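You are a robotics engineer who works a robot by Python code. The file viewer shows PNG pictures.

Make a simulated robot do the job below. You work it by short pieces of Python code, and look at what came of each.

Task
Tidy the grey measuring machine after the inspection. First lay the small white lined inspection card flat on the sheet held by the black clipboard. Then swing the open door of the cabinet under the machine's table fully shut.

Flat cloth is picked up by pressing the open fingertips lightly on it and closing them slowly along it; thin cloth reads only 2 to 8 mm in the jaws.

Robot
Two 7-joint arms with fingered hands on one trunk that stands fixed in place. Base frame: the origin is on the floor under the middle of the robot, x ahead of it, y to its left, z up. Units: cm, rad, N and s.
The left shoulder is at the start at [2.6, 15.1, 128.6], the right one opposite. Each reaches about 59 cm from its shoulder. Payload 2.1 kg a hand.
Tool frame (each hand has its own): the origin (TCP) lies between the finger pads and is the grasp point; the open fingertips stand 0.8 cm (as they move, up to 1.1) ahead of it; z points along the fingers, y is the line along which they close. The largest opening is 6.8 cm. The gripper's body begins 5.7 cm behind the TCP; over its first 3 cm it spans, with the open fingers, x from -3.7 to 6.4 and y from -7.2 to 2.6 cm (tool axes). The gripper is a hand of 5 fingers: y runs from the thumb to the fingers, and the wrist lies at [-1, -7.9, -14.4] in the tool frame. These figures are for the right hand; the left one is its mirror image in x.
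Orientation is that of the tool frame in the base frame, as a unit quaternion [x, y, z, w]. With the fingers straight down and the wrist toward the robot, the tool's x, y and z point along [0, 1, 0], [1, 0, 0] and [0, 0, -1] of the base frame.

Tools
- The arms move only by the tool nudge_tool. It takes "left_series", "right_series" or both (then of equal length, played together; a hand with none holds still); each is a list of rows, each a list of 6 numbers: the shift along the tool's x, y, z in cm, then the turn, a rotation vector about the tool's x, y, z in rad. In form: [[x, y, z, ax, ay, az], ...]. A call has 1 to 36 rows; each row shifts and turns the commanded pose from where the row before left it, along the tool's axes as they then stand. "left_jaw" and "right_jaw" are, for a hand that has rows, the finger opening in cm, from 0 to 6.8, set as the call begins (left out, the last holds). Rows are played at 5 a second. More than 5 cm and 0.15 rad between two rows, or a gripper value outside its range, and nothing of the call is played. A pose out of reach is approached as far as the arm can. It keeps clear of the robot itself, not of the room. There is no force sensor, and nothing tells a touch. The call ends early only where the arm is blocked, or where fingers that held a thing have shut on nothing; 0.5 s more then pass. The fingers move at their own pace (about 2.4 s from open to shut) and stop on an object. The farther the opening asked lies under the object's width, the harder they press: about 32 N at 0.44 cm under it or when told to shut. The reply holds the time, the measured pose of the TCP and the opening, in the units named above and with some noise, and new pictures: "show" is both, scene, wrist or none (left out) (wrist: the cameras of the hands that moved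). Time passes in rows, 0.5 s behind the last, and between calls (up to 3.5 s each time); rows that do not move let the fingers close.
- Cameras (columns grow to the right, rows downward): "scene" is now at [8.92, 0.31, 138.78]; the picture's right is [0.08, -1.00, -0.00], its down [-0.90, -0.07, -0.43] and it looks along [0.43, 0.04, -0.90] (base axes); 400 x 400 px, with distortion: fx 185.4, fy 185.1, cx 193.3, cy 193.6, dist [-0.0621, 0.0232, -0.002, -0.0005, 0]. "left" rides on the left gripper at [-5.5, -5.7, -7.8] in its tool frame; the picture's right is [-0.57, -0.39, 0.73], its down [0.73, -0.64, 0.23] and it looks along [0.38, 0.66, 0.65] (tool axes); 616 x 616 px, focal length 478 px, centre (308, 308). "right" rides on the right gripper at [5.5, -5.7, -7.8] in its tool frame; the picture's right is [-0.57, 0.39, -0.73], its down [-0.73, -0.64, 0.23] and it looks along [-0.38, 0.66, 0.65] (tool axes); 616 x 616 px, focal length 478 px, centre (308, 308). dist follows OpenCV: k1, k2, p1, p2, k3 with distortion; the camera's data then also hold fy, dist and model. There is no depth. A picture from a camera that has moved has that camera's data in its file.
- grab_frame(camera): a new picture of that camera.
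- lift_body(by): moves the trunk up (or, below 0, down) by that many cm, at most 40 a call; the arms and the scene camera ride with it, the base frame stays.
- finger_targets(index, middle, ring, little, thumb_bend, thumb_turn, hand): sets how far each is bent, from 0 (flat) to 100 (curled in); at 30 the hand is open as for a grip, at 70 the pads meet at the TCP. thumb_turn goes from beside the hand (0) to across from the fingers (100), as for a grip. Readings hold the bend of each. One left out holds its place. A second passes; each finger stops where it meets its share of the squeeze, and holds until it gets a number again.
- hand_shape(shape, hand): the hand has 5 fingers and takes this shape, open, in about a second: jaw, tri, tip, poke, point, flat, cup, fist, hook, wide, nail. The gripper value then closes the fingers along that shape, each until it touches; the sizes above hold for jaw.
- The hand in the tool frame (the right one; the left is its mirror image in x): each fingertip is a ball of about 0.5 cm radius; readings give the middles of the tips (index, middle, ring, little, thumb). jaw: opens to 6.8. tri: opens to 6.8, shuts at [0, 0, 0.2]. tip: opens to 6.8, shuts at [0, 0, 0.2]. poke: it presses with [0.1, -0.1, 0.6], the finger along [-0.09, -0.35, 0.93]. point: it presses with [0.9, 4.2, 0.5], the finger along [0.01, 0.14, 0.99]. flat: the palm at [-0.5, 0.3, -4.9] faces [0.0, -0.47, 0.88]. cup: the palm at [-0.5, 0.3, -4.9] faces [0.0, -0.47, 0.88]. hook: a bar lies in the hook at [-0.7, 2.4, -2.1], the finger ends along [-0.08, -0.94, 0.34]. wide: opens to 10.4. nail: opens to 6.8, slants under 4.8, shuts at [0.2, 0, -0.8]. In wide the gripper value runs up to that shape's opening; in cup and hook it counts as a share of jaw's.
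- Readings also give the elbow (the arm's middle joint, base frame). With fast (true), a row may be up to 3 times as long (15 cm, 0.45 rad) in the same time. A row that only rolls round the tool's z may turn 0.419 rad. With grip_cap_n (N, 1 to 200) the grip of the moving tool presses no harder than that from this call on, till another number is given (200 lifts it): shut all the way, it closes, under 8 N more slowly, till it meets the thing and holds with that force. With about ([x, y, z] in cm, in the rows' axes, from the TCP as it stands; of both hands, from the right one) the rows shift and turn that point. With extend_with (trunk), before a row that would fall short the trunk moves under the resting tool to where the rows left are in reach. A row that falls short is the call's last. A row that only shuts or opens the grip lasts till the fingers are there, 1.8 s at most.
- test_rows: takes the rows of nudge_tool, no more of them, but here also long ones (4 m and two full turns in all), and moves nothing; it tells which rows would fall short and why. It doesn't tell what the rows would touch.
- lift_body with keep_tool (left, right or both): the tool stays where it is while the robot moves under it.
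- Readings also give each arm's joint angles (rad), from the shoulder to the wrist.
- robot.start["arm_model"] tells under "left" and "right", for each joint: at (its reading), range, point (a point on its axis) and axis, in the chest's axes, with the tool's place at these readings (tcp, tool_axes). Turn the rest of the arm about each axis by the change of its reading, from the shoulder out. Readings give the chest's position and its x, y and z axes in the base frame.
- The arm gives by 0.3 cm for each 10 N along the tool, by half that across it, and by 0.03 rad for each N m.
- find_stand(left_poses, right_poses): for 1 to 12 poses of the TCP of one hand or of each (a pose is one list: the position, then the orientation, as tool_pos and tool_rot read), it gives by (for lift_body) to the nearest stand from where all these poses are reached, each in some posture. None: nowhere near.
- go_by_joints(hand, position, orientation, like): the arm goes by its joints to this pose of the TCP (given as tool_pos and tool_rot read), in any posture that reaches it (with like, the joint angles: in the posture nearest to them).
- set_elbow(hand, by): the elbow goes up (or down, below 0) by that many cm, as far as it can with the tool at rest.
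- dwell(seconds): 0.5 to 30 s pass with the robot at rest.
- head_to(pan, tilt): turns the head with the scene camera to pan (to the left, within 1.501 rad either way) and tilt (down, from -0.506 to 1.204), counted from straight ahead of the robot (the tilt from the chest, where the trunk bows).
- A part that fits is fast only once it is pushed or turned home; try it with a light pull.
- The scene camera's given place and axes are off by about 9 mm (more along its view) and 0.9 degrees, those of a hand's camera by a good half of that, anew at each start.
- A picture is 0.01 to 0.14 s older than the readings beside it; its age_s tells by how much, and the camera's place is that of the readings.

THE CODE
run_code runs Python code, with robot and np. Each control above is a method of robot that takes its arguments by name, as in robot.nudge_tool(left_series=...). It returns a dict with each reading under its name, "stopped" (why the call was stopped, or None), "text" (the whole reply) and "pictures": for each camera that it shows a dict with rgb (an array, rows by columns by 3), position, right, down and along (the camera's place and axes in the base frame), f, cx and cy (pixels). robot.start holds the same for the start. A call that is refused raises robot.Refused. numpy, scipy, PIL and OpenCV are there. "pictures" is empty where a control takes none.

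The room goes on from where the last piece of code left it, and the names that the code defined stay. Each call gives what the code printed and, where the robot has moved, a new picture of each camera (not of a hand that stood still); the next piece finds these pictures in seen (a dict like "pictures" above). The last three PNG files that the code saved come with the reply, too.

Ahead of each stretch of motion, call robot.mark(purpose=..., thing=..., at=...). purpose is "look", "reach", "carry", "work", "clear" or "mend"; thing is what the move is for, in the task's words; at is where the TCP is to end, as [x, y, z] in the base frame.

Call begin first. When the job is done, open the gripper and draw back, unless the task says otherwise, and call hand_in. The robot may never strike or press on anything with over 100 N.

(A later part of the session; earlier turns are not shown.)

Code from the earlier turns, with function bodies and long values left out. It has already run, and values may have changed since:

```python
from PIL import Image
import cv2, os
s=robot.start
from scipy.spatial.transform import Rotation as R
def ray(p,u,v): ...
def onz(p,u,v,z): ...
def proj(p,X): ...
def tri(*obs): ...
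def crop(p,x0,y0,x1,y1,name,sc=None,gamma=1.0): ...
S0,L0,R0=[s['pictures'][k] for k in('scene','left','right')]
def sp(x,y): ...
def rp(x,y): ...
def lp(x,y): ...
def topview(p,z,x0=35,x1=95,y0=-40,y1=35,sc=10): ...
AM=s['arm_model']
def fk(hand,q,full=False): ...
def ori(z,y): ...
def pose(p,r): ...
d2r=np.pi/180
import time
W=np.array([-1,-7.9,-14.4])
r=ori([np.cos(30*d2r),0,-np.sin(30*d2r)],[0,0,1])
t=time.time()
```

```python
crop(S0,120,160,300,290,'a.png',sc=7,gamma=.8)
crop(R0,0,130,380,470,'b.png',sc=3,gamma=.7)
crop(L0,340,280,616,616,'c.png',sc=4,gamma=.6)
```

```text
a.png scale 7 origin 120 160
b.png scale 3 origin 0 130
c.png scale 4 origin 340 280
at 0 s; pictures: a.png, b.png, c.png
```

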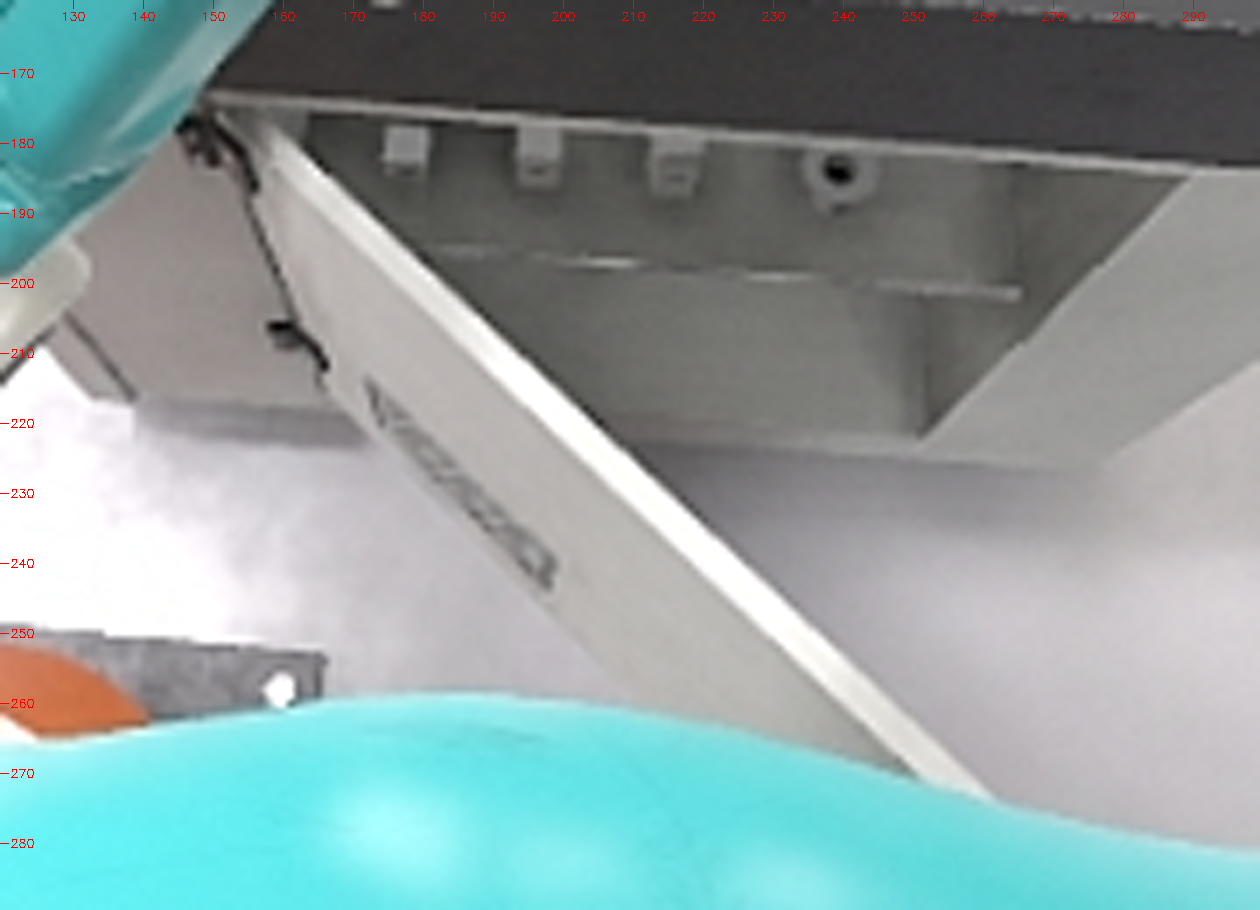

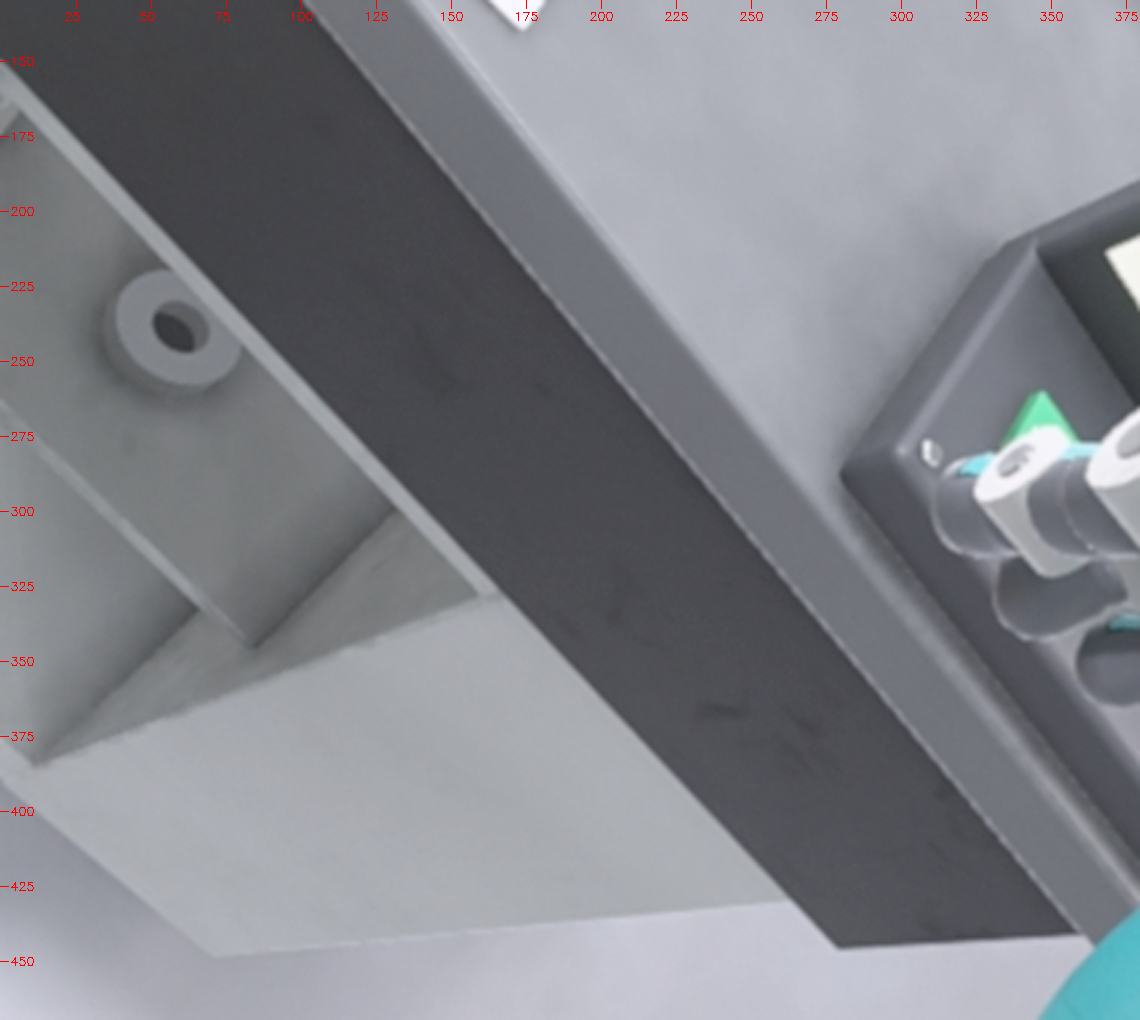

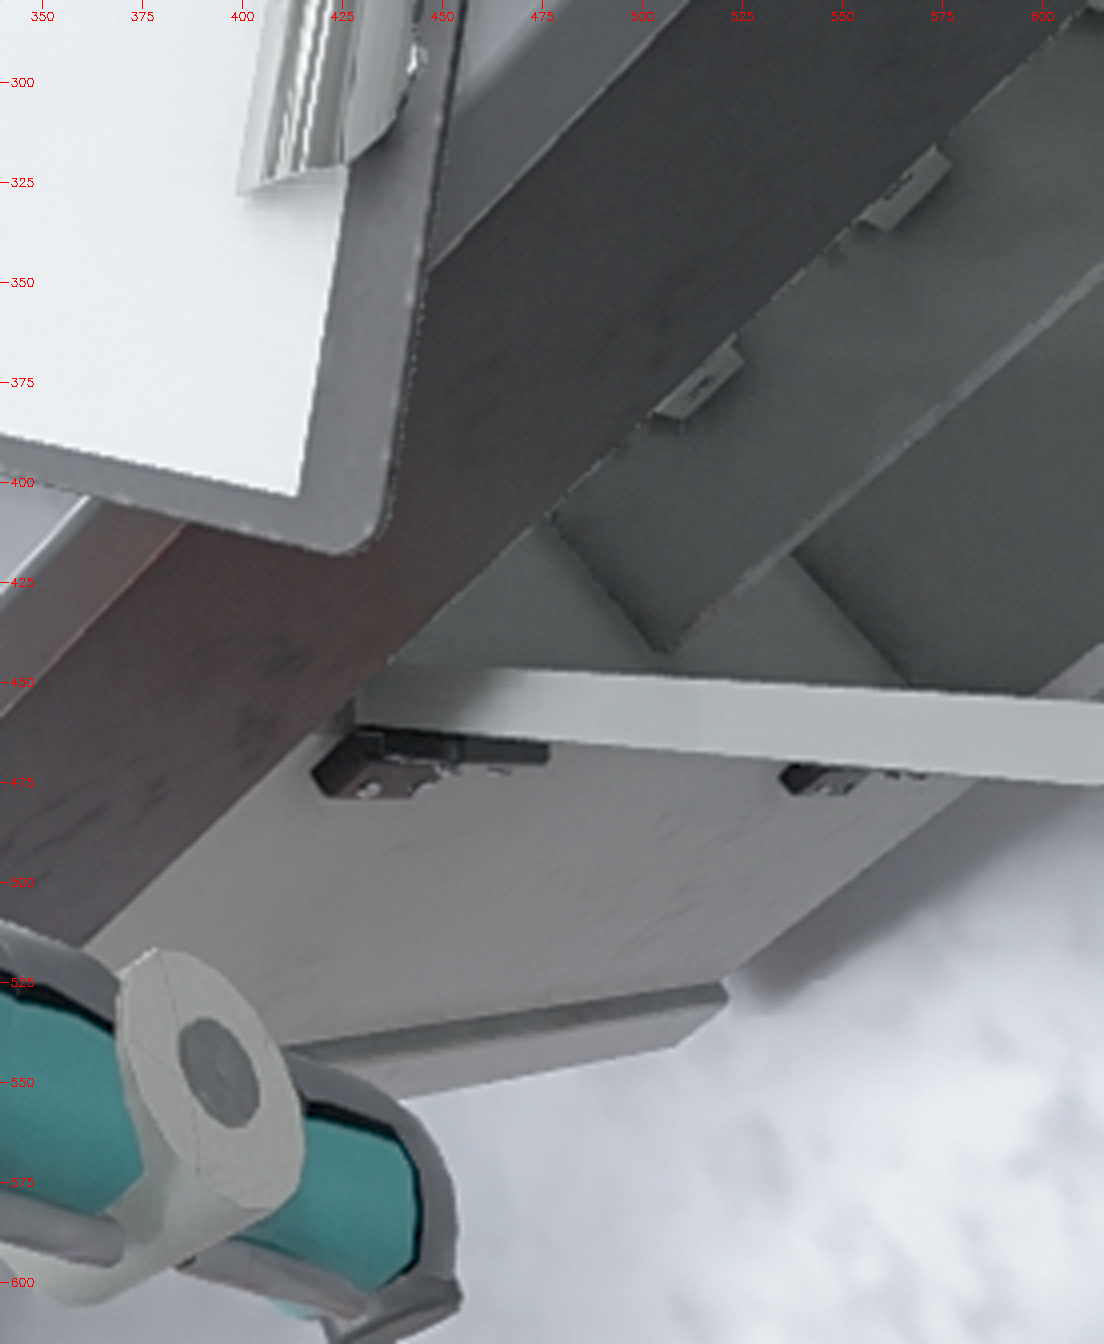

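```python
from scipy.optimize import least_squares
def adj(p,d):
    q=dict(p); M=np.stack([p['right'],p['down'],p['along']],1)
    q['position']=np.array(p['position'])+M@d[:3]
    M2=M@R.from_rotvec(d[3:6]).as_matrix()
    q['right'],q['down'],q['along']=M2.T
    return q
s7=lambda x,y:('S',120+x/7-.5,160+y/7-.5)
s8=lambda x,y:('S',150+x/8-.5,70+y/8-.5)
sf=lambda x,y:('S',x/3.08-.5,y/3.08-.5)
r3=lambda x,y:('R',x/3-.5,130+y/3-.5)
r4=lambda x,y:('R',70+x/4-.5,y/4-.5)
rf=lambda x,y:('R',x/2-.5,y/2-.5)
l4=lambda x,y:('L',340+x/4-.5,280+y/4-.5)
l4a=lambda x,y:('L',320+x/4-.5,y/4-.5)
lf=lambda x,y:('L',x/2-.5,y/2-.5)
PTS={'cNL':([s8(812,665),r4(86,244)],.1),'cNR':([s8(999,644),r4(417,563)],.1),'cFR':([s8(897,408),r4(637,241)],.1),'cFL':([l4a(652,274)],.1),
'qNR':([s8(846,193),r4(873,59)],0),'qNL':([s8(679,183),l4a(190,152)],0),'qFL':([s8(674,80),l4a(60,77)],0),
'sNR':([s8(615,469),l4a(548,563)],.35),'sNL':([s8(190,699),l4(297,497)],.35),'sFR':([lf(491,391)],.35),
'oTR':([s7(1192,178),r3(483,599)],None),'oBR':([s7(922,441),r3(35,767)],None),'shR':([s7(1020,291),r3(254,645)],None),'ring':([s7(838,171),r3(181,326)],None),
'cabBR':([s7(1090,467),r3(212,957)],None),'frBR':([sf(1063,576),r3(838,949)],None),
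'h1':([s7(178,124),l4(313,775)],None),'h2':([s7(267,326),l4(780,780)],None),'cabBL':([s7(137,400),l4(724,985)],None),
'screw':([sf(1011,458),rf(621,562)],None),'scr1':([sf(1043,317),rf(845,381)],None),'scr2':([sf(1000,367),rf(738,428)],None)}
names=list(PTS); C0={'S':S0,'R':R0,'L':L0}
X0=[]
for n in names:
    ob,dz=PTS[n]
    X0.append(onz(C0[ob[-1][0]],*ob[-1][1:],90+dz) if dz is not None else tri(*[(C0[c],u,v) for c,u,v in ob])[0])
def res(x):
    D={'S':x[0:6],'R':x[6:12],'L':x[12:18]};zt=x[18];X=dict(zip(names,x[19:].reshape(-1,3)))
    C={k:adj(C0[k],D[k]) for k in D};r=[]
    r+=list(D['S']/np.array([.55,.55,.9,.01,.01,.01]))
    for k in 'RL': r+=list(D[k]/np.array([.3,.3,.45,.006,.006,.006]))
    for n in names:
        ob,dz=PTS[n]
        for c,u,v in ob: r+=list((proj(C[c],X[n])[0]-[u,v])/(.5 if dz is not None else 1.))
        if dz is not None: r.append((X[n][2]-zt-dz)/.05)
    N=np.linalg.norm
    r+=list((X['cFL']-X['cFR']-X['cNL']+X['cNR'])[:2]/.03)
    r.append((X['cNR']-X['cNL'])@(X['cFR']-X['cNR'])/12.7/.03)
    r.append((X['sNR']-X['sNL'])@(X['sFR']-X['sNR'])/29.7/.03)
    r.append((X['qNR'][0]-X['qNL'][0])/.1)
    r.append((X['cabBL'][0]-X['oBR'][0])/.7);r.append((X['oTR'][0]-X['oBR'][0])/.1);r.append((X['oTR'][1]-X['oBR'][1])/.1)
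    r+=list((X['h1']-X['h2'])[:2]/.2); r.append((X['h1'][0]-X['oTR'][0])/.7); r.append((X['cabBR'][0]-X['oTR'][0])/.4)
    return np.array(r)
sol=least_squares(res,np.r_[np.zeros(18),90,np.ravel(X0)],loss='soft_l1')
x=sol.x;print(sol.cost,x[:18].reshape(3,6),x[18]);X=dict(zip(names,x[19:].reshape(-1,3)))
print('zt sd',np.sqrt(np.linalg.inv(sol.jac.T@sol.jac)[18,18]))
for n in names:print(n,X[n])
N=np.linalg.norm
print('card',N(X['cNL']-X['cNR']),N(X['cFR']-X['cNR']),'sheet',N(X['sNL']-X['sNR']),N(X['sFR']-X['sNR']))
DS,DR,DL=x[0:6],x[6:12],x[12:18]
S1,R1,L1=adj(S0,DS),adj(R0,DR),adj(L0,DL)
for z in (64,66,68,70,72):
    print(z,'door top outer edge scene',onz(S1,*s7(275,165)[1:],z),onz(S1,*s7(925,775)[1:],z),'left',onz(L1,*l4(357,727)[1:],z),onz(L1,*l4(1100,785)[1:],z))
```

```text
7.553285710028984 [[-0.164  0.5    0.683 -0.01   0.     0.002]
 [-0.008  0.001  0.146  0.    -0.002 -0.002]
 [-0.12  -0.076 -0.189  0.001  0.004 -0.   ]] 88.8276805509126
zt sd 0.7883129759999207
cNL [ 48.045 -15.409  88.938]
cNR [ 49.85  -23.033  88.918]
cFR [ 62.684 -19.993  88.945]
cFL [ 60.874 -12.374  88.918]
qNR [ 78.14  -18.962  88.816]
qNL [ 78.154 -10.231  88.834]
qFL [ 86.446 -10.276  88.828]
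sNR [57.852 -6.854 89.181]
sNL [44.244  9.826 89.166]
sFR [81.699 12.595 89.183]
oTR [ 50.116 -38.716  66.273]
oBR [ 50.128 -38.701   8.238]
shR [ 54.118 -38.192  37.865]
ring [ 63.644 -22.627  39.626]
cabBR [ 50.137 -58.842   0.709]
frBR [ 48.791 -60.652  70.039]
h1 [50.04  26.748 64.083]
h2 [49.999 26.788 27.626]
cabBL [50.095 46.764 -0.096]
screw [ 49.712 -39.273  91.863]
scr1 [ 60.283 -39.444 100.547]
scr2 [ 61.067 -39.716  93.825]
card 7.834731537931531 13.189019416287987 sheet 21.526627360474418 30.772604680172446
64 door top outer edge scene [47.434 19.517 64.   ] [ 13.498 -20.877  64.   ] left [50.265 24.473 64.   ] [36.832  8.143 64.   ]
66 door top outer edge scene [46.388 19.001 66.   ] [ 13.369 -20.3    66.   ] left [49.472 23.436 66.   ] [36.517  7.688 66.   ]
68 door top outer edge scene [45.342 18.486 68.   ] [ 13.241 -19.722  68.   ] left [48.679 22.4   68.   ] [36.203  7.234 68.   ]
70 door top outer edge scene [44.296 17.97  70.   ] [ 13.113 -19.145  70.   ] left [47.886 21.363 70.   ] [35.889  6.779 70.   ]
72 door top outer edge scene [43.249 17.455 72.   ] [ 12.984 -18.568  72.   ] left [47.093 20.327 72.   ] [35.575  6.325 72.   ]
at 0 s; pictures: none, as the robot has not moved
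```

```python
robot.mark(purpose='look',thing='open cabinet door and the room beside the arms',at=s['right_tool_pos'])
o=robot.head_to(pan=0.85,tilt=1.1); SL=o['pictures']['scene']
crop(SL,0,0,400,400,'a.png',sc=3)
o=robot.head_to(pan=-0.5,tilt=1.1); SR=o['pictures']['scene']
crop(SR,0,0,400,400,'b.png',sc=3)
print(o['text'])
```

```text
a.png scale 3 origin 0 0
b.png scale 3 origin 0 0
time: 3.4
left_tool_pos: [33.71, 1.0, 112.05]
left_tool_rot: [0.707, 0.707, 0.0, -0.002]
left_gripper_width: 6.79
left_shape: jaw
left_bend: [30.0, 30.0, 30.0, 30.0, 30.0, 97.0]
left_fingertips: [[-0.46, 3.77, 0.25], [0.63, 3.82, 0.25], [1.84, 3.92, 0.03], [2.79, 3.72, -1.32], [0.01, -3.91, 0.09]]
left_joint angles: [0.714, 0.086, -0.714, 2.042, 0.101, -2.016, 0.756]
left_elbow: [18.17, 15.61, 113.04]
right_tool_pos: [24.81, -30.29, 111.75]
right_tool_rot: [0.708, 0.707, -0.001, -0.001]
right_gripper_width: 6.8
right_shape: jaw
right_bend: [30.0, 30.0, 30.0, 30.0, 30.0, 97.0]
right_fingertips: [[0.51, 3.84, 0.19], [-0.67, 3.87, 0.38], [-1.78, 3.97, 0.07], [-2.83, 3.71, -1.19], [0.03, -4.0, 0.02]]
right_joint angles: [-0.607, 0.993, 0.841, 2.325, 1.114, -1.342, 0.288]
right_elbow: [-2.06, -34.57, 119.25]
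trunk travel left (down, up): [-52.5, 37.9]
chest position: [0.95, -0.29, 128.52]
chest axes: [[0.9996, 0.0001, -0.0297], [0.0, 1.0, 0.0018], [0.0297, -0.0018, 0.9996]]
head pan, tilt: [-0.499, 1.098]
at 3 s; pictures: scene, a.png, b.png
```

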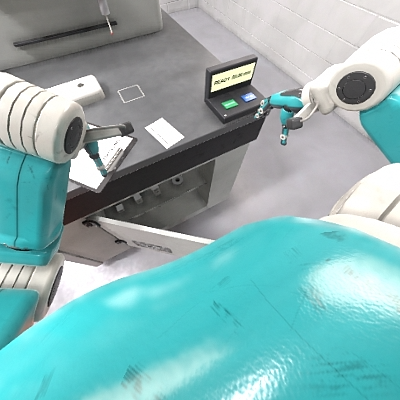

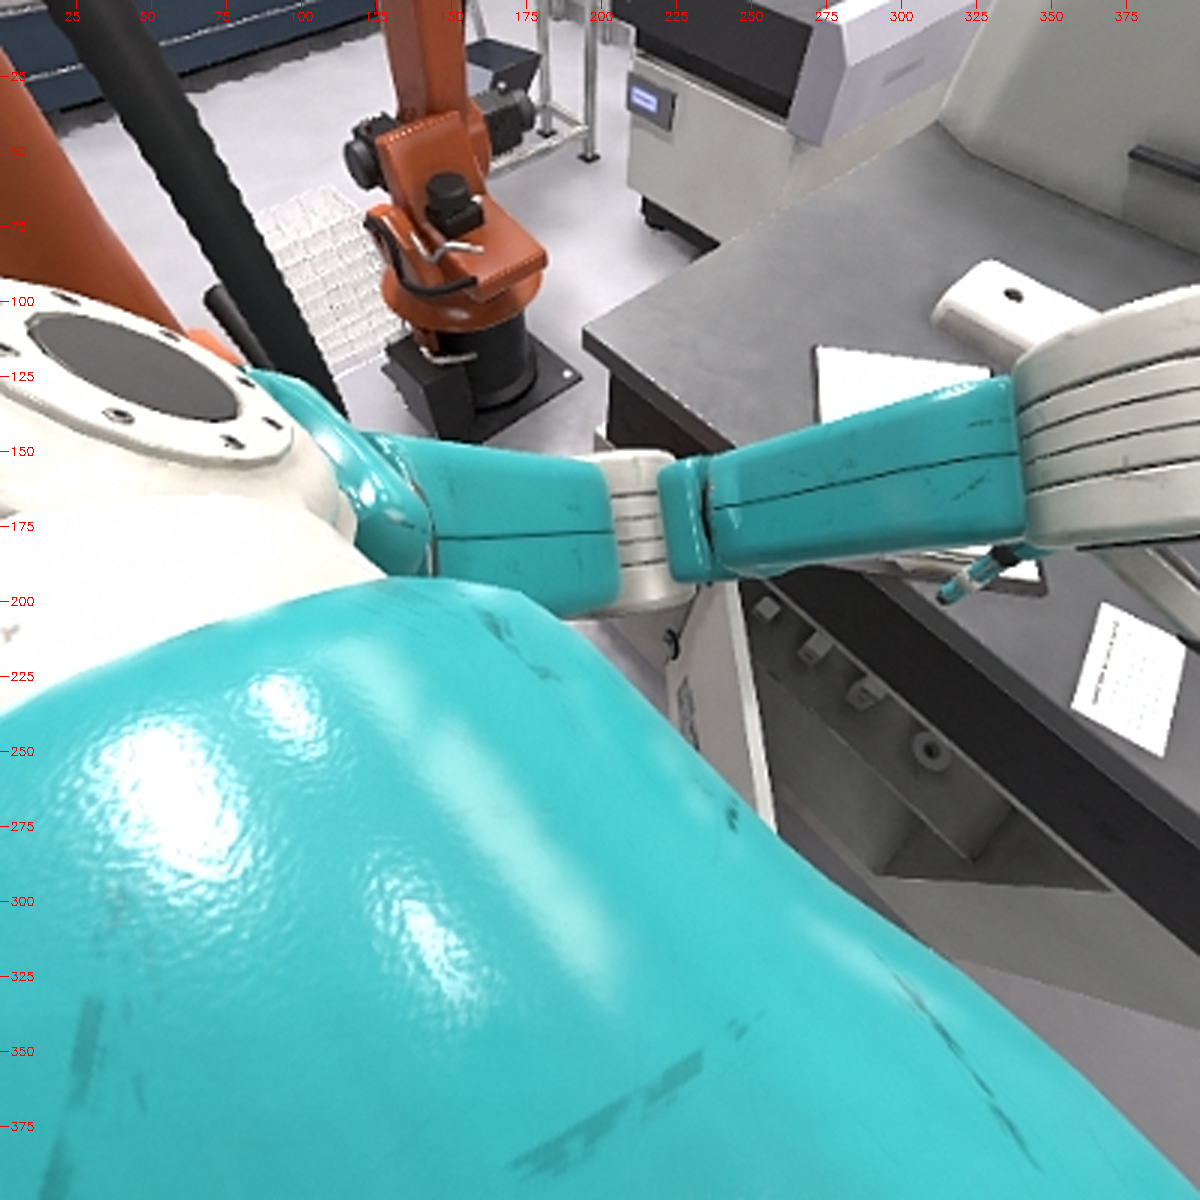

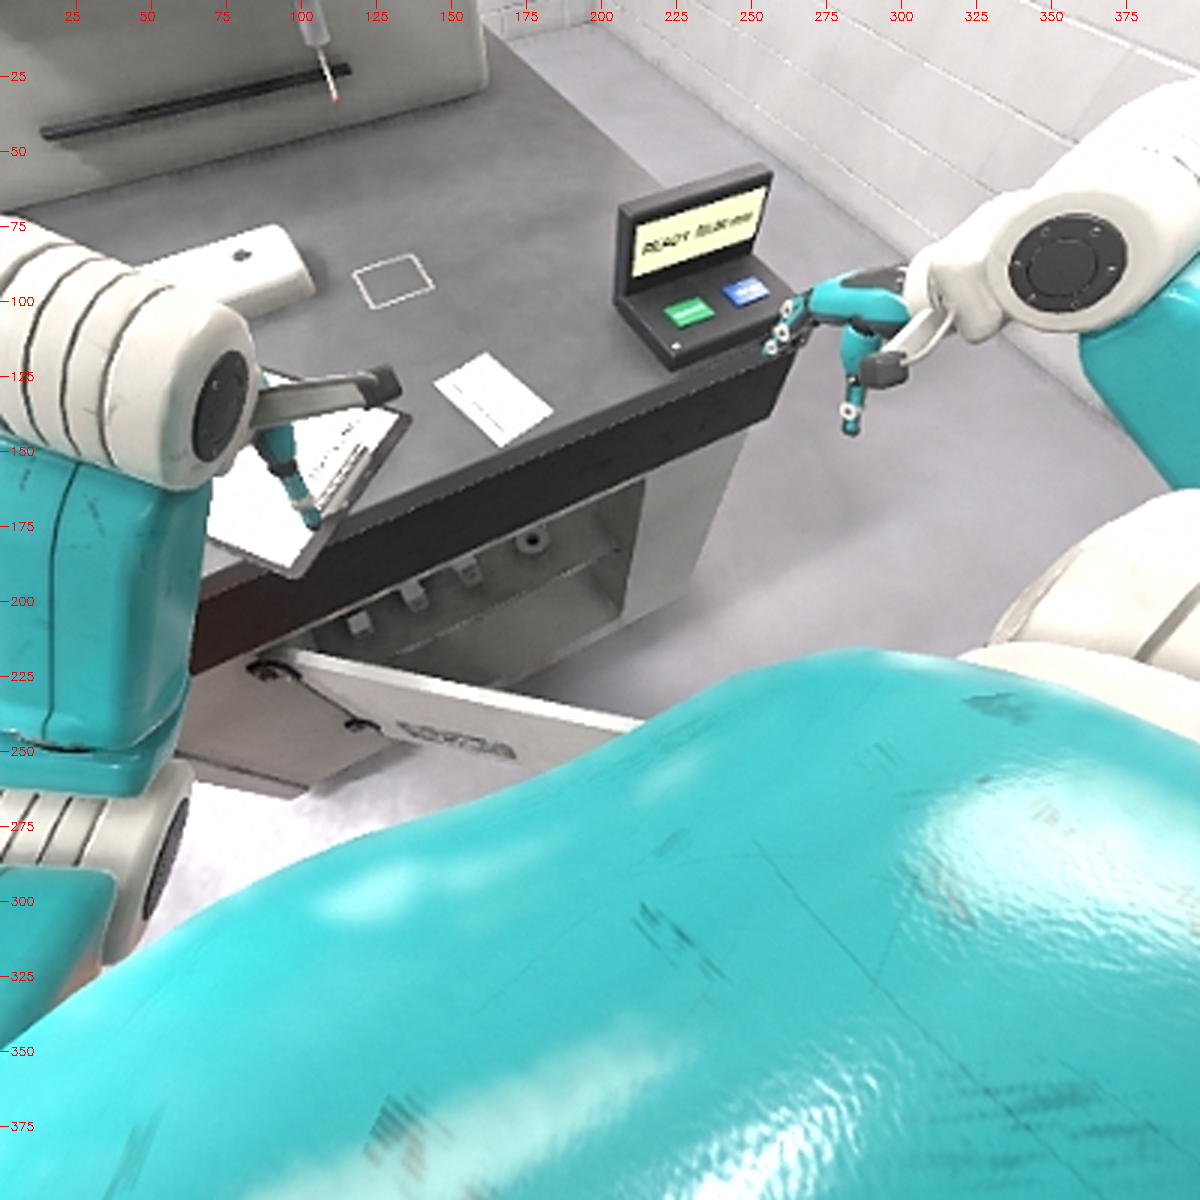

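```python
SL1=adj(SL,DS);SR1=adj(SR,DS)
print({k:v for k,v in SL.items() if k!='rgb'});print({k:v for k,v in SR.items() if k!='rgb'})
print('plate',onz(S1,*sf(512,782)[1:],1.5),onz(S1,*sf(303,763)[1:],1.5))
for z in (20,30,40,50,60): print('orange top',z,onz(S1,*sf(360,777)[1:],z),onz(S1,*sf(285,808)[1:],z),onz(S1,*sf(436,810)[1:],z))
print('far plate',onz(SL1,582/3,376/3,1.5),onz(SL1,480/3,443/3,1.5),onz(SL1,535/3,338/3,1.5),onz(SL1,382/3,368/3,1.5))
for n,(u,v) in {'hose top':(140,0),'hose mid':(260,230),'hose low':(348,415),'orange top':(0,50),'orange low':(185,330),'or2':(245,365)}.items():
    o_,d=ray(SL1,u/3,v/3)
    print(n,d,[ (o_+d*(y-o_[1])/d[1]).round(0) for y in (25,35,45,55)])
crop(S0,70,225,200,290,'a.png',sc=9)
crop(SL,0,0,200,170,'b.png',sc=6,gamma=.7)
```

```text
{'position': array([  6.77,   4.95, 138.94]), 'right': array([ 0.75 , -0.661, -0.003]), 'down': array([-0.59 , -0.667, -0.455]), 'along': array([ 0.298,  0.343, -0.891]), 'f': 185.4, 'cx': 193.3, 'cy': 193.6, 'fy': 185.1, 'dist': array([-0.062,  0.023, -0.002, -0.001,  0.   ]), 'model': 'radial', 'age_s': 0.091}
{'position': array([  8.27,  -3.56, 138.92]), 'right': array([-0.478, -0.878, -0.   ]), 'down': array([-0.783,  0.427, -0.453]), 'along': array([ 0.398, -0.216, -0.892]), 'f': 185.4, 'cx': 193.3, 'cy': 193.6, 'fy': 185.1, 'dist': array([-0.062,  0.023, -0.002, -0.001,  0.   ]), 'model': 'radial', 'age_s': 0.092}
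plate [24.163 21.732  1.5  ] [23.888 71.85   1.5  ]
orange top 20 [20.236 49.671 20.   ] [12.861 63.301 20.   ] [15.415 33.043 20.   ]
orange top 30 [19.263 45.499 30.   ] [12.513 57.973 30.   ] [14.851 30.28  30.   ]
orange top 40 [18.289 41.327 40.   ] [12.164 52.645 40.   ] [14.286 27.518 40.   ]
orange top 50 [17.315 37.155 50.   ] [11.816 47.318 50.   ] [13.721 24.756 50.   ]
orange top 60 [16.342 32.983 60.   ] [11.468 41.99  60.   ] [13.156 21.993 60.   ]
far plate [103.243 114.033   1.5  ] [ 59.9   113.592   1.5  ] [103.263 139.22    1.5  ] [ 54.568 163.29    1.5  ]
hose top [ 0.191  0.95  -0.245] [array([ 11.,  25., 133.]), array([ 13.,  35., 130.]), array([ 15.,  45., 128.]), array([ 17.,  55., 125.])]
hose mid [ 0.176  0.874 -0.452] [array([ 11.,  25., 128.]), array([ 13.,  35., 123.]), array([ 15.,  45., 117.]), array([ 17.,  55., 112.])]
hose low [ 0.138  0.726 -0.673] [array([ 10.,  25., 120.]), array([ 12.,  35., 110.]), array([ 14.,  45., 101.]), array([16., 55., 92.])]
orange top [ 0.041  0.965 -0.26 ] [array([  7.,  25., 133.]), array([  8.,  35., 130.]), array([  8.,  45., 127.]), array([  9.,  55., 125.])]
orange low [ 0.015  0.856 -0.517] [array([  7.,  25., 126.]), array([  7.,  35., 120.]), array([  7.,  45., 114.]), array([  7.,  55., 108.])]
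or2 [ 0.054  0.815 -0.577] [array([  8.,  25., 124.]), array([  9.,  35., 117.]), array([  9.,  45., 110.]), array([ 10.,  55., 103.])]
a.png scale 9 origin 70 225
b.png scale 6 origin 0 0
at 3 s; pictures: a.png, b.png
```

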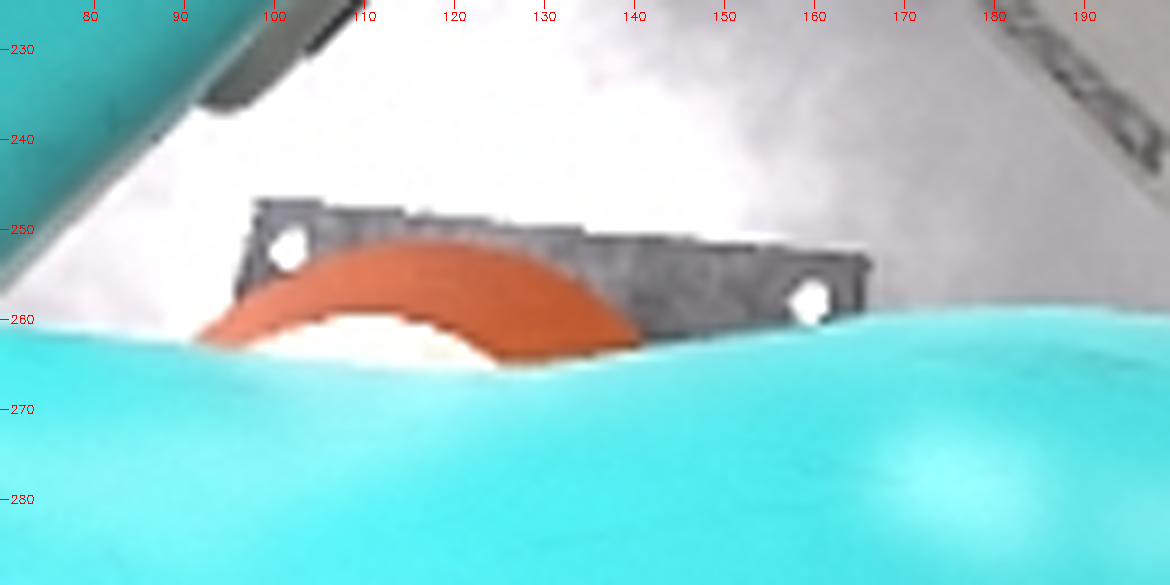

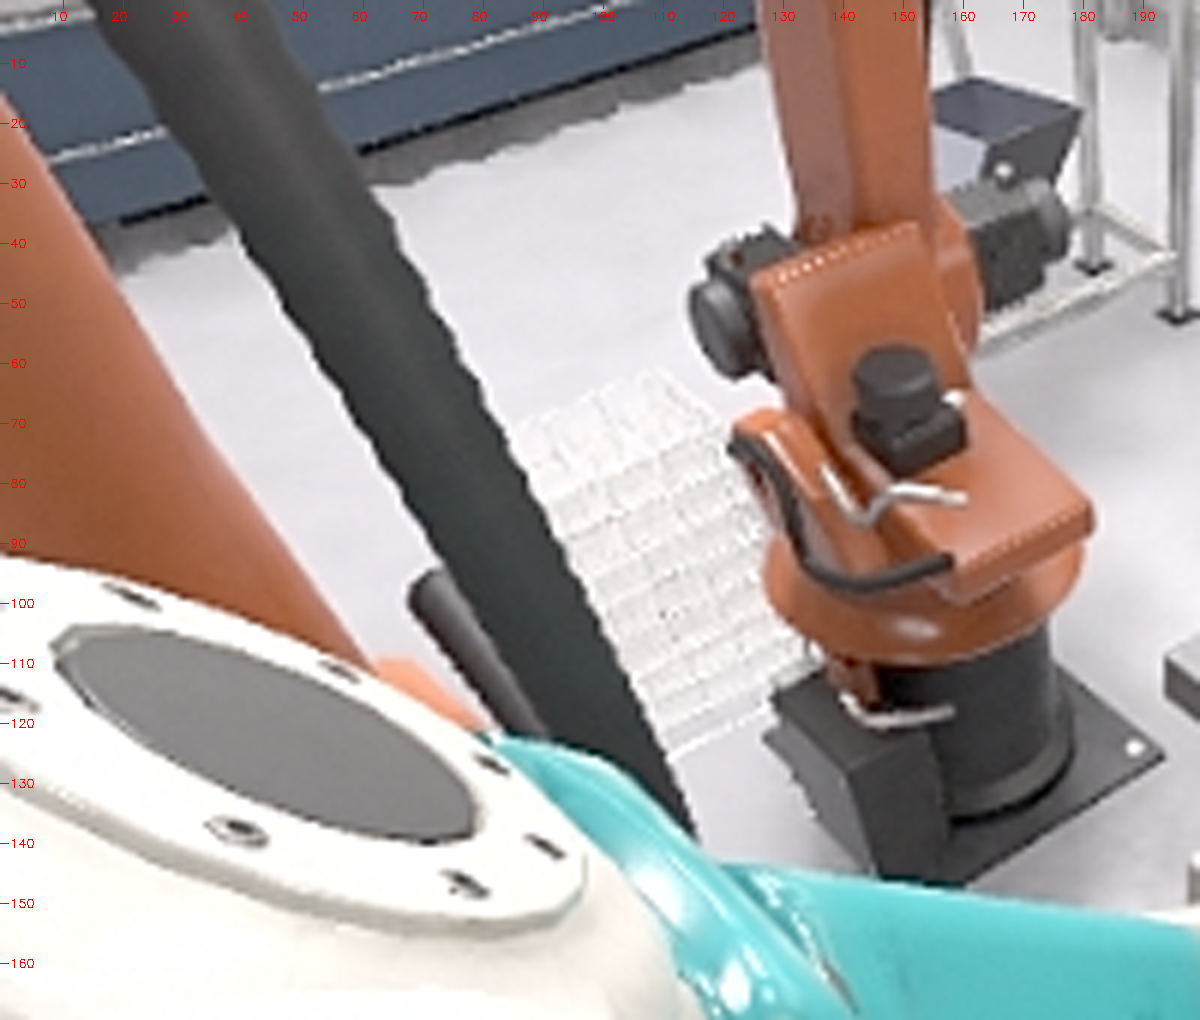

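```python
from scipy.spatial.transform import Slerp
def hp(pitch,yaw,roll=0):
    t,p=pitch*d2r,yaw*d2r
    f=np.array([np.cos(p),np.sin(p),0]);u=np.array([0,0,1.])
    return ori(f*np.cos(t)-u*np.sin(t),f*np.sin(t)+u*np.cos(t))*R.from_rotvec([0,0,roll*d2r])
last=o
CMD={}
def sync(o,hands=('left','right')):
    for h in hands: CMD[h]=(np.array(o[h+'_tool_pos'],float),R.from_quat(o[h+'_tool_rot']))
sync(last)
def seg(a,b,n,ease=True):
    sl=Slerp([0,1],R.concatenate([a[1],b[1]]));out=[]
    for i in range(1,n+1):
        t=i/n
        if ease: t=.5*t+.5*(3*t*t-2*t**3)
        t=min(t,1.)
        out.append((np.array(a[0])*(1-t)+np.array(b[0])*t,sl(t)))
    return out
def rows_of(a,path):
    rows=[];p,r=a
    for P,Q in path:
        rows.append([float(v) for v in np.r_[r.inv().apply(np.array(P)-p),(r.inv()*Q).as_rotvec()]]);p,r=np.array(P,float),Q
    return rows
def rep(o,hands=('right',)):
    print('t',o['time'],'stopped',o['stopped'],'chest',o['chest position'],o['chest axes'][0])
    for h in hands:
        r=R.from_quat(o[h+'_tool_rot'])
        print(h,o[h+'_tool_pos'],'err',np.array(o[h+'_tool_pos'])-CMD[h][0],'rot err',(r*CMD[h][1].inv()).as_rotvec(),'w',o[h+'_gripper_width'],'bend',o[h+'_bend'])
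        print('  q',o[h+'_joint angles'],'elbow',o[h+'_elbow'])
        print('  tips',(r.apply(o[h+'_fingertips'])+o[h+'_tool_pos']).round(2).tolist())
def play(left=None,right=None,**kw):
    global last
    a={}
    if left is not None:a['left_series']=rows_of(CMD['left'],left)
    if right is not None:a['right_series']=rows_of(CMD['right'],right)
    o=robot.nudge_tool(**a,**kw);last=o
    hs=[]
    for h,p in(('left',left),('right',right)):
        if p is not None: CMD[h]=(np.array(p[-1][0],float),p[-1][1]);hs.append(h)
    rep(o,hs)
    if o['stopped']: print(o['text'])
    return o
def test(left=None,right=None):
    a={}
    if left is not None:a['left_series']=rows_of(CMD['left'],left)
    if right is not None:a['right_series']=rows_of(CMD['right'],right)
    print(robot.test_rows(**a)['text'])
Lp=seg(CMD['left'],([33,19,112],hp(62,-22)),12)
Rp=seg(CMD['right'],([46,-19.5,112],hp(65,13)),12)
test(Lp,Rp)
NLs=np.array([43.7,9.4]);U=np.array([.775,.63]);Wd=np.array([.635,-.772])
for u,w,yaw in ((7,9.5,39),(7,9.5,30),(7,8,39),(8,9.5,39),(8,9.5,30),(9,9.5,30)):
    xy=NLs+u*U+w*Wd
    print(u,w,yaw,xy,robot.find_stand(right_poses=[pose([*xy,96],hp(26,yaw)),pose([*(xy-U*.5),92],hp(50,yaw))])['by'])
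```

```text
every row is in reach
left fingertips at the last pose, as now bent (base frame): [[35.9, 17.5, 113.6], [36.4, 18.5, 113.6], [36.7, 19.6, 113.8], [36.3, 20.8, 114.9], [29.7, 20.4, 110.1]]
right fingertips at the last pose, as now bent (base frame): [[49.2, -18.1, 113.5], [49.6, -19.2, 113.5], [49.7, -20.3, 113.8], [49.2, -21.4, 114.8], [42.4, -20.1, 110.4]]
7 9.5 39 [55.157  6.476] -40.0
7 9.5 30 [55.157  6.476] -40.0
7 8 39 [54.205  7.634] -40.0
8 9.5 39 [55.933  7.106] None
8 9.5 30 [55.933  7.106] -40.0
9 9.5 30 [56.708  7.736] None
at 3 s; pictures: scene
```

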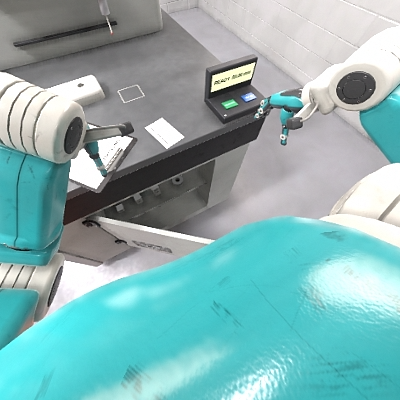

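```python
r=hp(30,0)
for wz in (128.5,118.5,108.5,98.5,88.5,78.5):
    lo,hi=40,54
    for i in range(7):
        m=(lo+hi)/2
        b=robot.find_stand(right_poses=[pose(np.array([m,-15.1,wz])-r.apply(W),r)])['by']
        if b is None: hi=m
        else: lo=m;bb=b
    print(wz,lo,bb)
for u,w,yaw in ((7,9.5,25),(6,9.5,30),(6,8,30),(6,7,30),(6,6,30),(5,6,30),(5,6,39),(6,6,39),(7,6,30),(7,7,25)):
    xy=NLs+u*U+w*Wd
    print(u,w,yaw,xy,robot.find_stand(right_poses=[pose([*xy,96],hp(26,yaw))])['by'],robot.find_stand(right_poses=[pose([*(xy-U*.5),92],hp(50,yaw))])['by'],np.r_[xy,96]+hp(26,yaw).apply(W),np.r_[xy-U*.5,92]+hp(50,yaw).apply(W))
for y in (-10,-15):
  for pt in (20,40,55):
    print('door',y,pt,robot.find_stand(right_poses=[pose([49,y,62],hp(pt,0))])['by'])
q=np.array(AM['right']['at']);q[3]=0.035
P,Rm,pts=fk('right',q,True);print(N(pts[5]-pts[1]),N(pts[3]-pts[1]),N(pts[5]-pts[3]))
for e in (.1,.2,.3,.4,.5,.7): q[3]=e;P,Rm,pts=fk('right',q,True);print(e,N(pts[5]-pts[1]))
```

```text
128.5 42.734375 0.0
118.5 43.390625 -10.0
108.5 44.265625 -20.0
98.5 45.796875 -40.0
88.5 47.65625 -50.0
78.5 49.078125 -50.0
7 9.5 25 [55.157  6.476] -40.0 -30.0 [40.711 -1.364 95.212] [41.319 -1.215 97.953]
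6 9.5 30 [54.383  5.846] -40.0 -30.0 [40.675 -3.223 95.212] [41.238 -2.989 97.953]
6 8 30 [53.43   7.004] -40.0 -30.0 [39.722 -2.065 95.212] [40.285 -1.831 97.953]
6 7 30 [52.795  7.776] -40.0 -30.0 [39.087 -1.293 95.212] [39.65  -1.059 97.953]
6 6 30 [52.16   8.548] -40.0 -30.0 [38.452 -0.521 95.212] [39.015 -0.287 97.953]
5 6 30 [51.385  7.918] -40.0 -30.0 [37.677 -1.151 95.212] [38.24  -0.917 97.953]
5 6 39 [51.385  7.918] -40.0 -30.0 [39.265 -3.184 95.212] [39.73  -2.808 97.953]
6 6 39 [52.16   8.548] -40.0 -30.0 [40.04  -2.554 95.212] [40.505 -2.178 97.953]
7 6 30 [52.935  9.178] -40.0 -30.0 [39.227  0.109 95.212] [39.79   0.343 97.953]
7 7 25 [53.57   8.406] -40.0 -30.0 [39.124  0.566 95.212] [39.731  0.715 97.953]
door -10 20 -50.0
door -10 40 -50.0
door -10 55 -40.0
door -15 20 -50.0
door -15 40 -50.0
door -15 55 -40.0
42.08055601935331 21.983514277749133 20.320755399344783
0.1 42.19944207659538
0.2 42.2954212638636
0.3 42.28584748171053
0.4 42.170744770906836
0.5 41.95040217437023
0.7 41.19647377219028
at 3 s; pictures: scene
```

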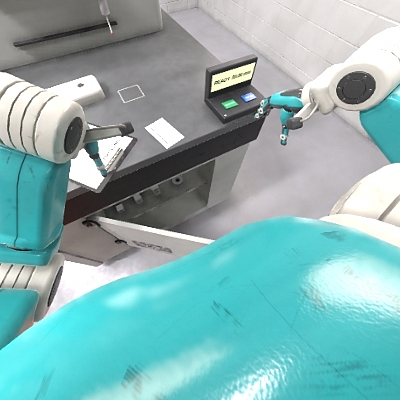

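```python
robot.mark(purpose='reach',thing='inspection card',at=[47.5,-19.4,95])
Lp=seg(CMD['left'],([38,19.5,112],hp(62,-26)),10)
Rp=seg(CMD['right'],([47.5,-19.4,111.7],hp(65,13)),10)
o=play(Lp,Rp,show='both'); P1=o['pictures'];O1=o
```

```text
t 6.1 stopped stopped in row 6 (left hand): the arm was blocked; the commanded pose is now the measured one chest [0.99, -0.05, 128.6] [0.9995, 0.0004, -0.0302]
left [35.87, 9.68, 112.08] err [-2.13 -9.82  0.08] rot err [0.053 0.249 0.235] w 6.79 bend [30.0, 30.0, 30.0, 30.0, 30.0, 97.0]
  q [0.478, 0.496, -0.412, 2.25, 0.389, -1.541, 0.504] elbow [13.21, 24.66, 112.11]
  tips [[39.42, 8.46, 112.74], [39.69, 9.52, 112.71], [40.0, 10.7, 112.91], [39.71, 11.77, 114.15], [32.17, 10.46, 111.07]]
right [35.64, -25.07, 111.9] err [-11.86  -5.67   0.2 ] rot err [-0.029  0.232 -0.117] w 6.77 bend [30.0, 30.0, 30.0, 30.0, 30.0, 97.0]
  q [0.262, 1.299, -0.257, 2.086, 0.911, -0.934, 0.583] elbow [6.56, -35.88, 122.71]
  tips [[39.36, -24.16, 112.49], [39.56, -25.32, 112.3], [39.71, -26.43, 112.61], [39.23, -27.48, 113.88], [31.75, -25.45, 111.07]]
time: 6.1
left_tool_pos: [35.87, 9.68, 112.08]
left_tool_rot: [0.772, 0.625, 0.062, 0.102]
left_gripper_width: 6.79
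left_shape: jaw
left_bend: [30.0, 30.0, 30.0, 30.0, 30.0, 97.0]
left_fingertips: [[-0.46, 3.77, 0.25], [0.63, 3.82, 0.25], [1.84, 3.92, 0.03], [2.79, 3.72, -1.32], [0.01, -3.91, 0.09]]
left_joint angles: [0.478, 0.496, -0.412, 2.25, 0.389, -1.541, 0.504]
left_elbow: [13.21, 24.66, 112.11]
right_tool_pos: [35.64, -25.07, 111.9]
right_tool_rot: [0.665, 0.74, 0.079, 0.064]
right_gripper_width: 6.77
right_shape: jaw
right_bend: [30.0, 30.0, 30.0, 30.0, 30.0, 97.0]
right_fingertips: [[0.51, 3.84, 0.19], [-0.67, 3.87, 0.38], [-1.78, 3.97, 0.07], [-2.76, 3.65, -1.3], [0.03, -4.0, 0.02]]
right_joint angles: [0.262, 1.299, -0.257, 2.086, 0.911, -0.934, 0.583]
right_elbow: [6.56, -35.88, 122.71]
left joints allow a turn about the tool's z of: [3.84, -1.396]
right joints allow a turn about the tool's z of: [1.222, -3.316]
trunk travel left (down, up): [-52.4, 37.9]
chest position: [0.99, -0.05, 128.6]
chest axes: [[0.9995, 0.0004, -0.0302], [-0.0003, 1.0, 0.0011], [0.0302, -0.0011, 0.9995]]
head pan, tilt: [-0.499, 1.098]
stopped in row 6 (left hand): the arm was blocked; the commanded pose is now the measured one
at 6 s; pictures: scene, right, left
```

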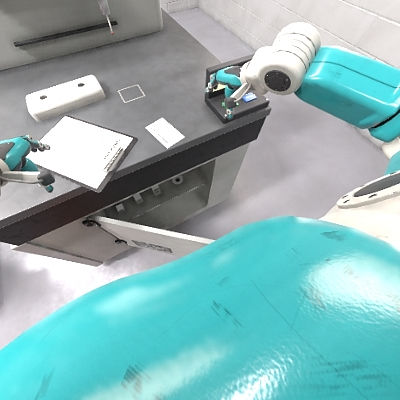

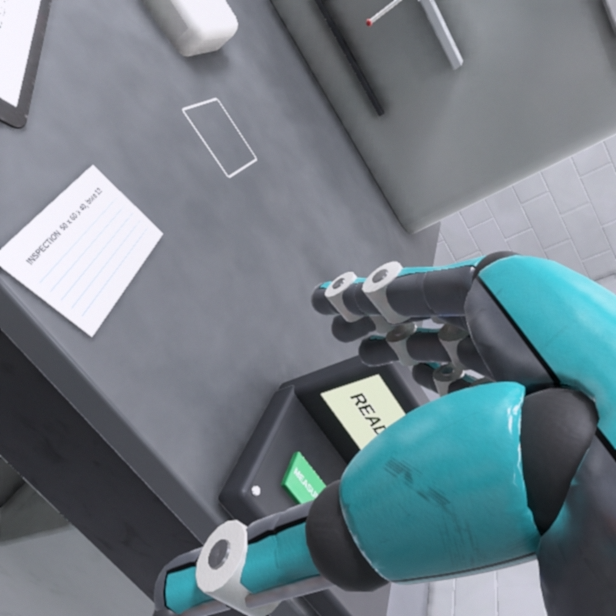

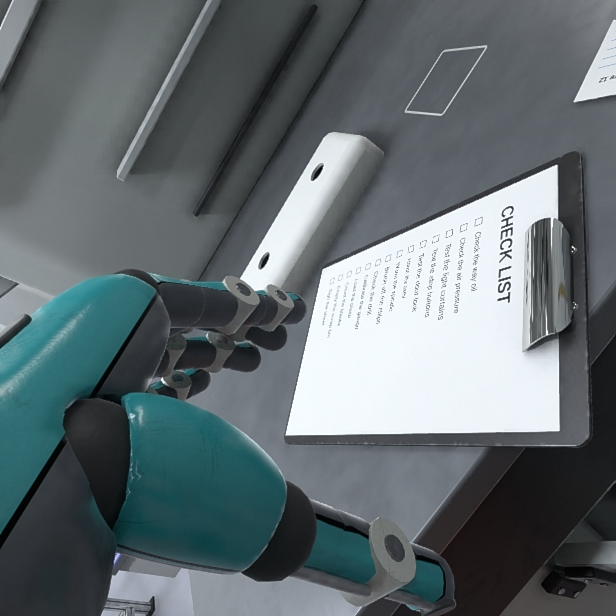

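```python
sync(o)
robot.mark(purpose='look',thing='what blocked the left arm',at=o['left_tool_pos'])
o=robot.head_to(pan=1.35,tilt=0.65); SL2=o['pictures']['scene']
crop(SL2,0,0,400,400,'a.png',sc=3,gamma=.8)
print({k:v for k,v in SL2.items() if k!='rgb'})
rep(o,('left','right'))
```

```text
a.png scale 3 origin 0 0
{'position': array([  4.42,   9.33, 142.66]), 'right': array([ 0.975, -0.222, -0.003]), 'down': array([-0.137, -0.591, -0.795]), 'along': array([ 0.174,  0.776, -0.606]), 'f': 185.4, 'cx': 193.3, 'cy': 193.6, 'fy': 185.1, 'dist': array([-0.062,  0.023, -0.002, -0.001,  0.   ]), 'model': 'radial', 'age_s': 0.099}
t 8.3 stopped None chest [0.99, -0.02, 128.59] [0.9995, 0.0, -0.0301]
left [35.84, 9.72, 112.09] err [-0.03  0.04  0.01] rot err [-0.001  0.002 -0.   ] w 6.79 bend [30.0, 30.0, 30.0, 30.0, 30.0, 97.0]
  q [0.478, 0.497, -0.41, 2.251, 0.389, -1.543, 0.504] elbow [13.21, 24.66, 112.11]
  tips [[39.39, 8.5, 112.74], [39.66, 9.56, 112.72], [39.97, 10.74, 112.92], [39.68, 11.81, 114.15], [32.14, 10.5, 111.09]]
right [35.59, -25.05, 111.91] err [-0.05  0.02  0.01] rot err [0. 0. 0.] w 6.77 bend [30.0, 30.0, 30.0, 30.0, 30.0, 97.0]
  q [0.258, 1.302, -0.255, 2.089, 0.911, -0.932, 0.586] elbow [6.54, -36.0, 122.73]
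  tips [[39.31, -24.14, 112.5], [39.51, -25.3, 112.31], [39.66, -26.41, 112.62], [39.18, -27.46, 113.89], [31.7, -25.43, 111.08]]
at 8 s; pictures: scene, a.png
```

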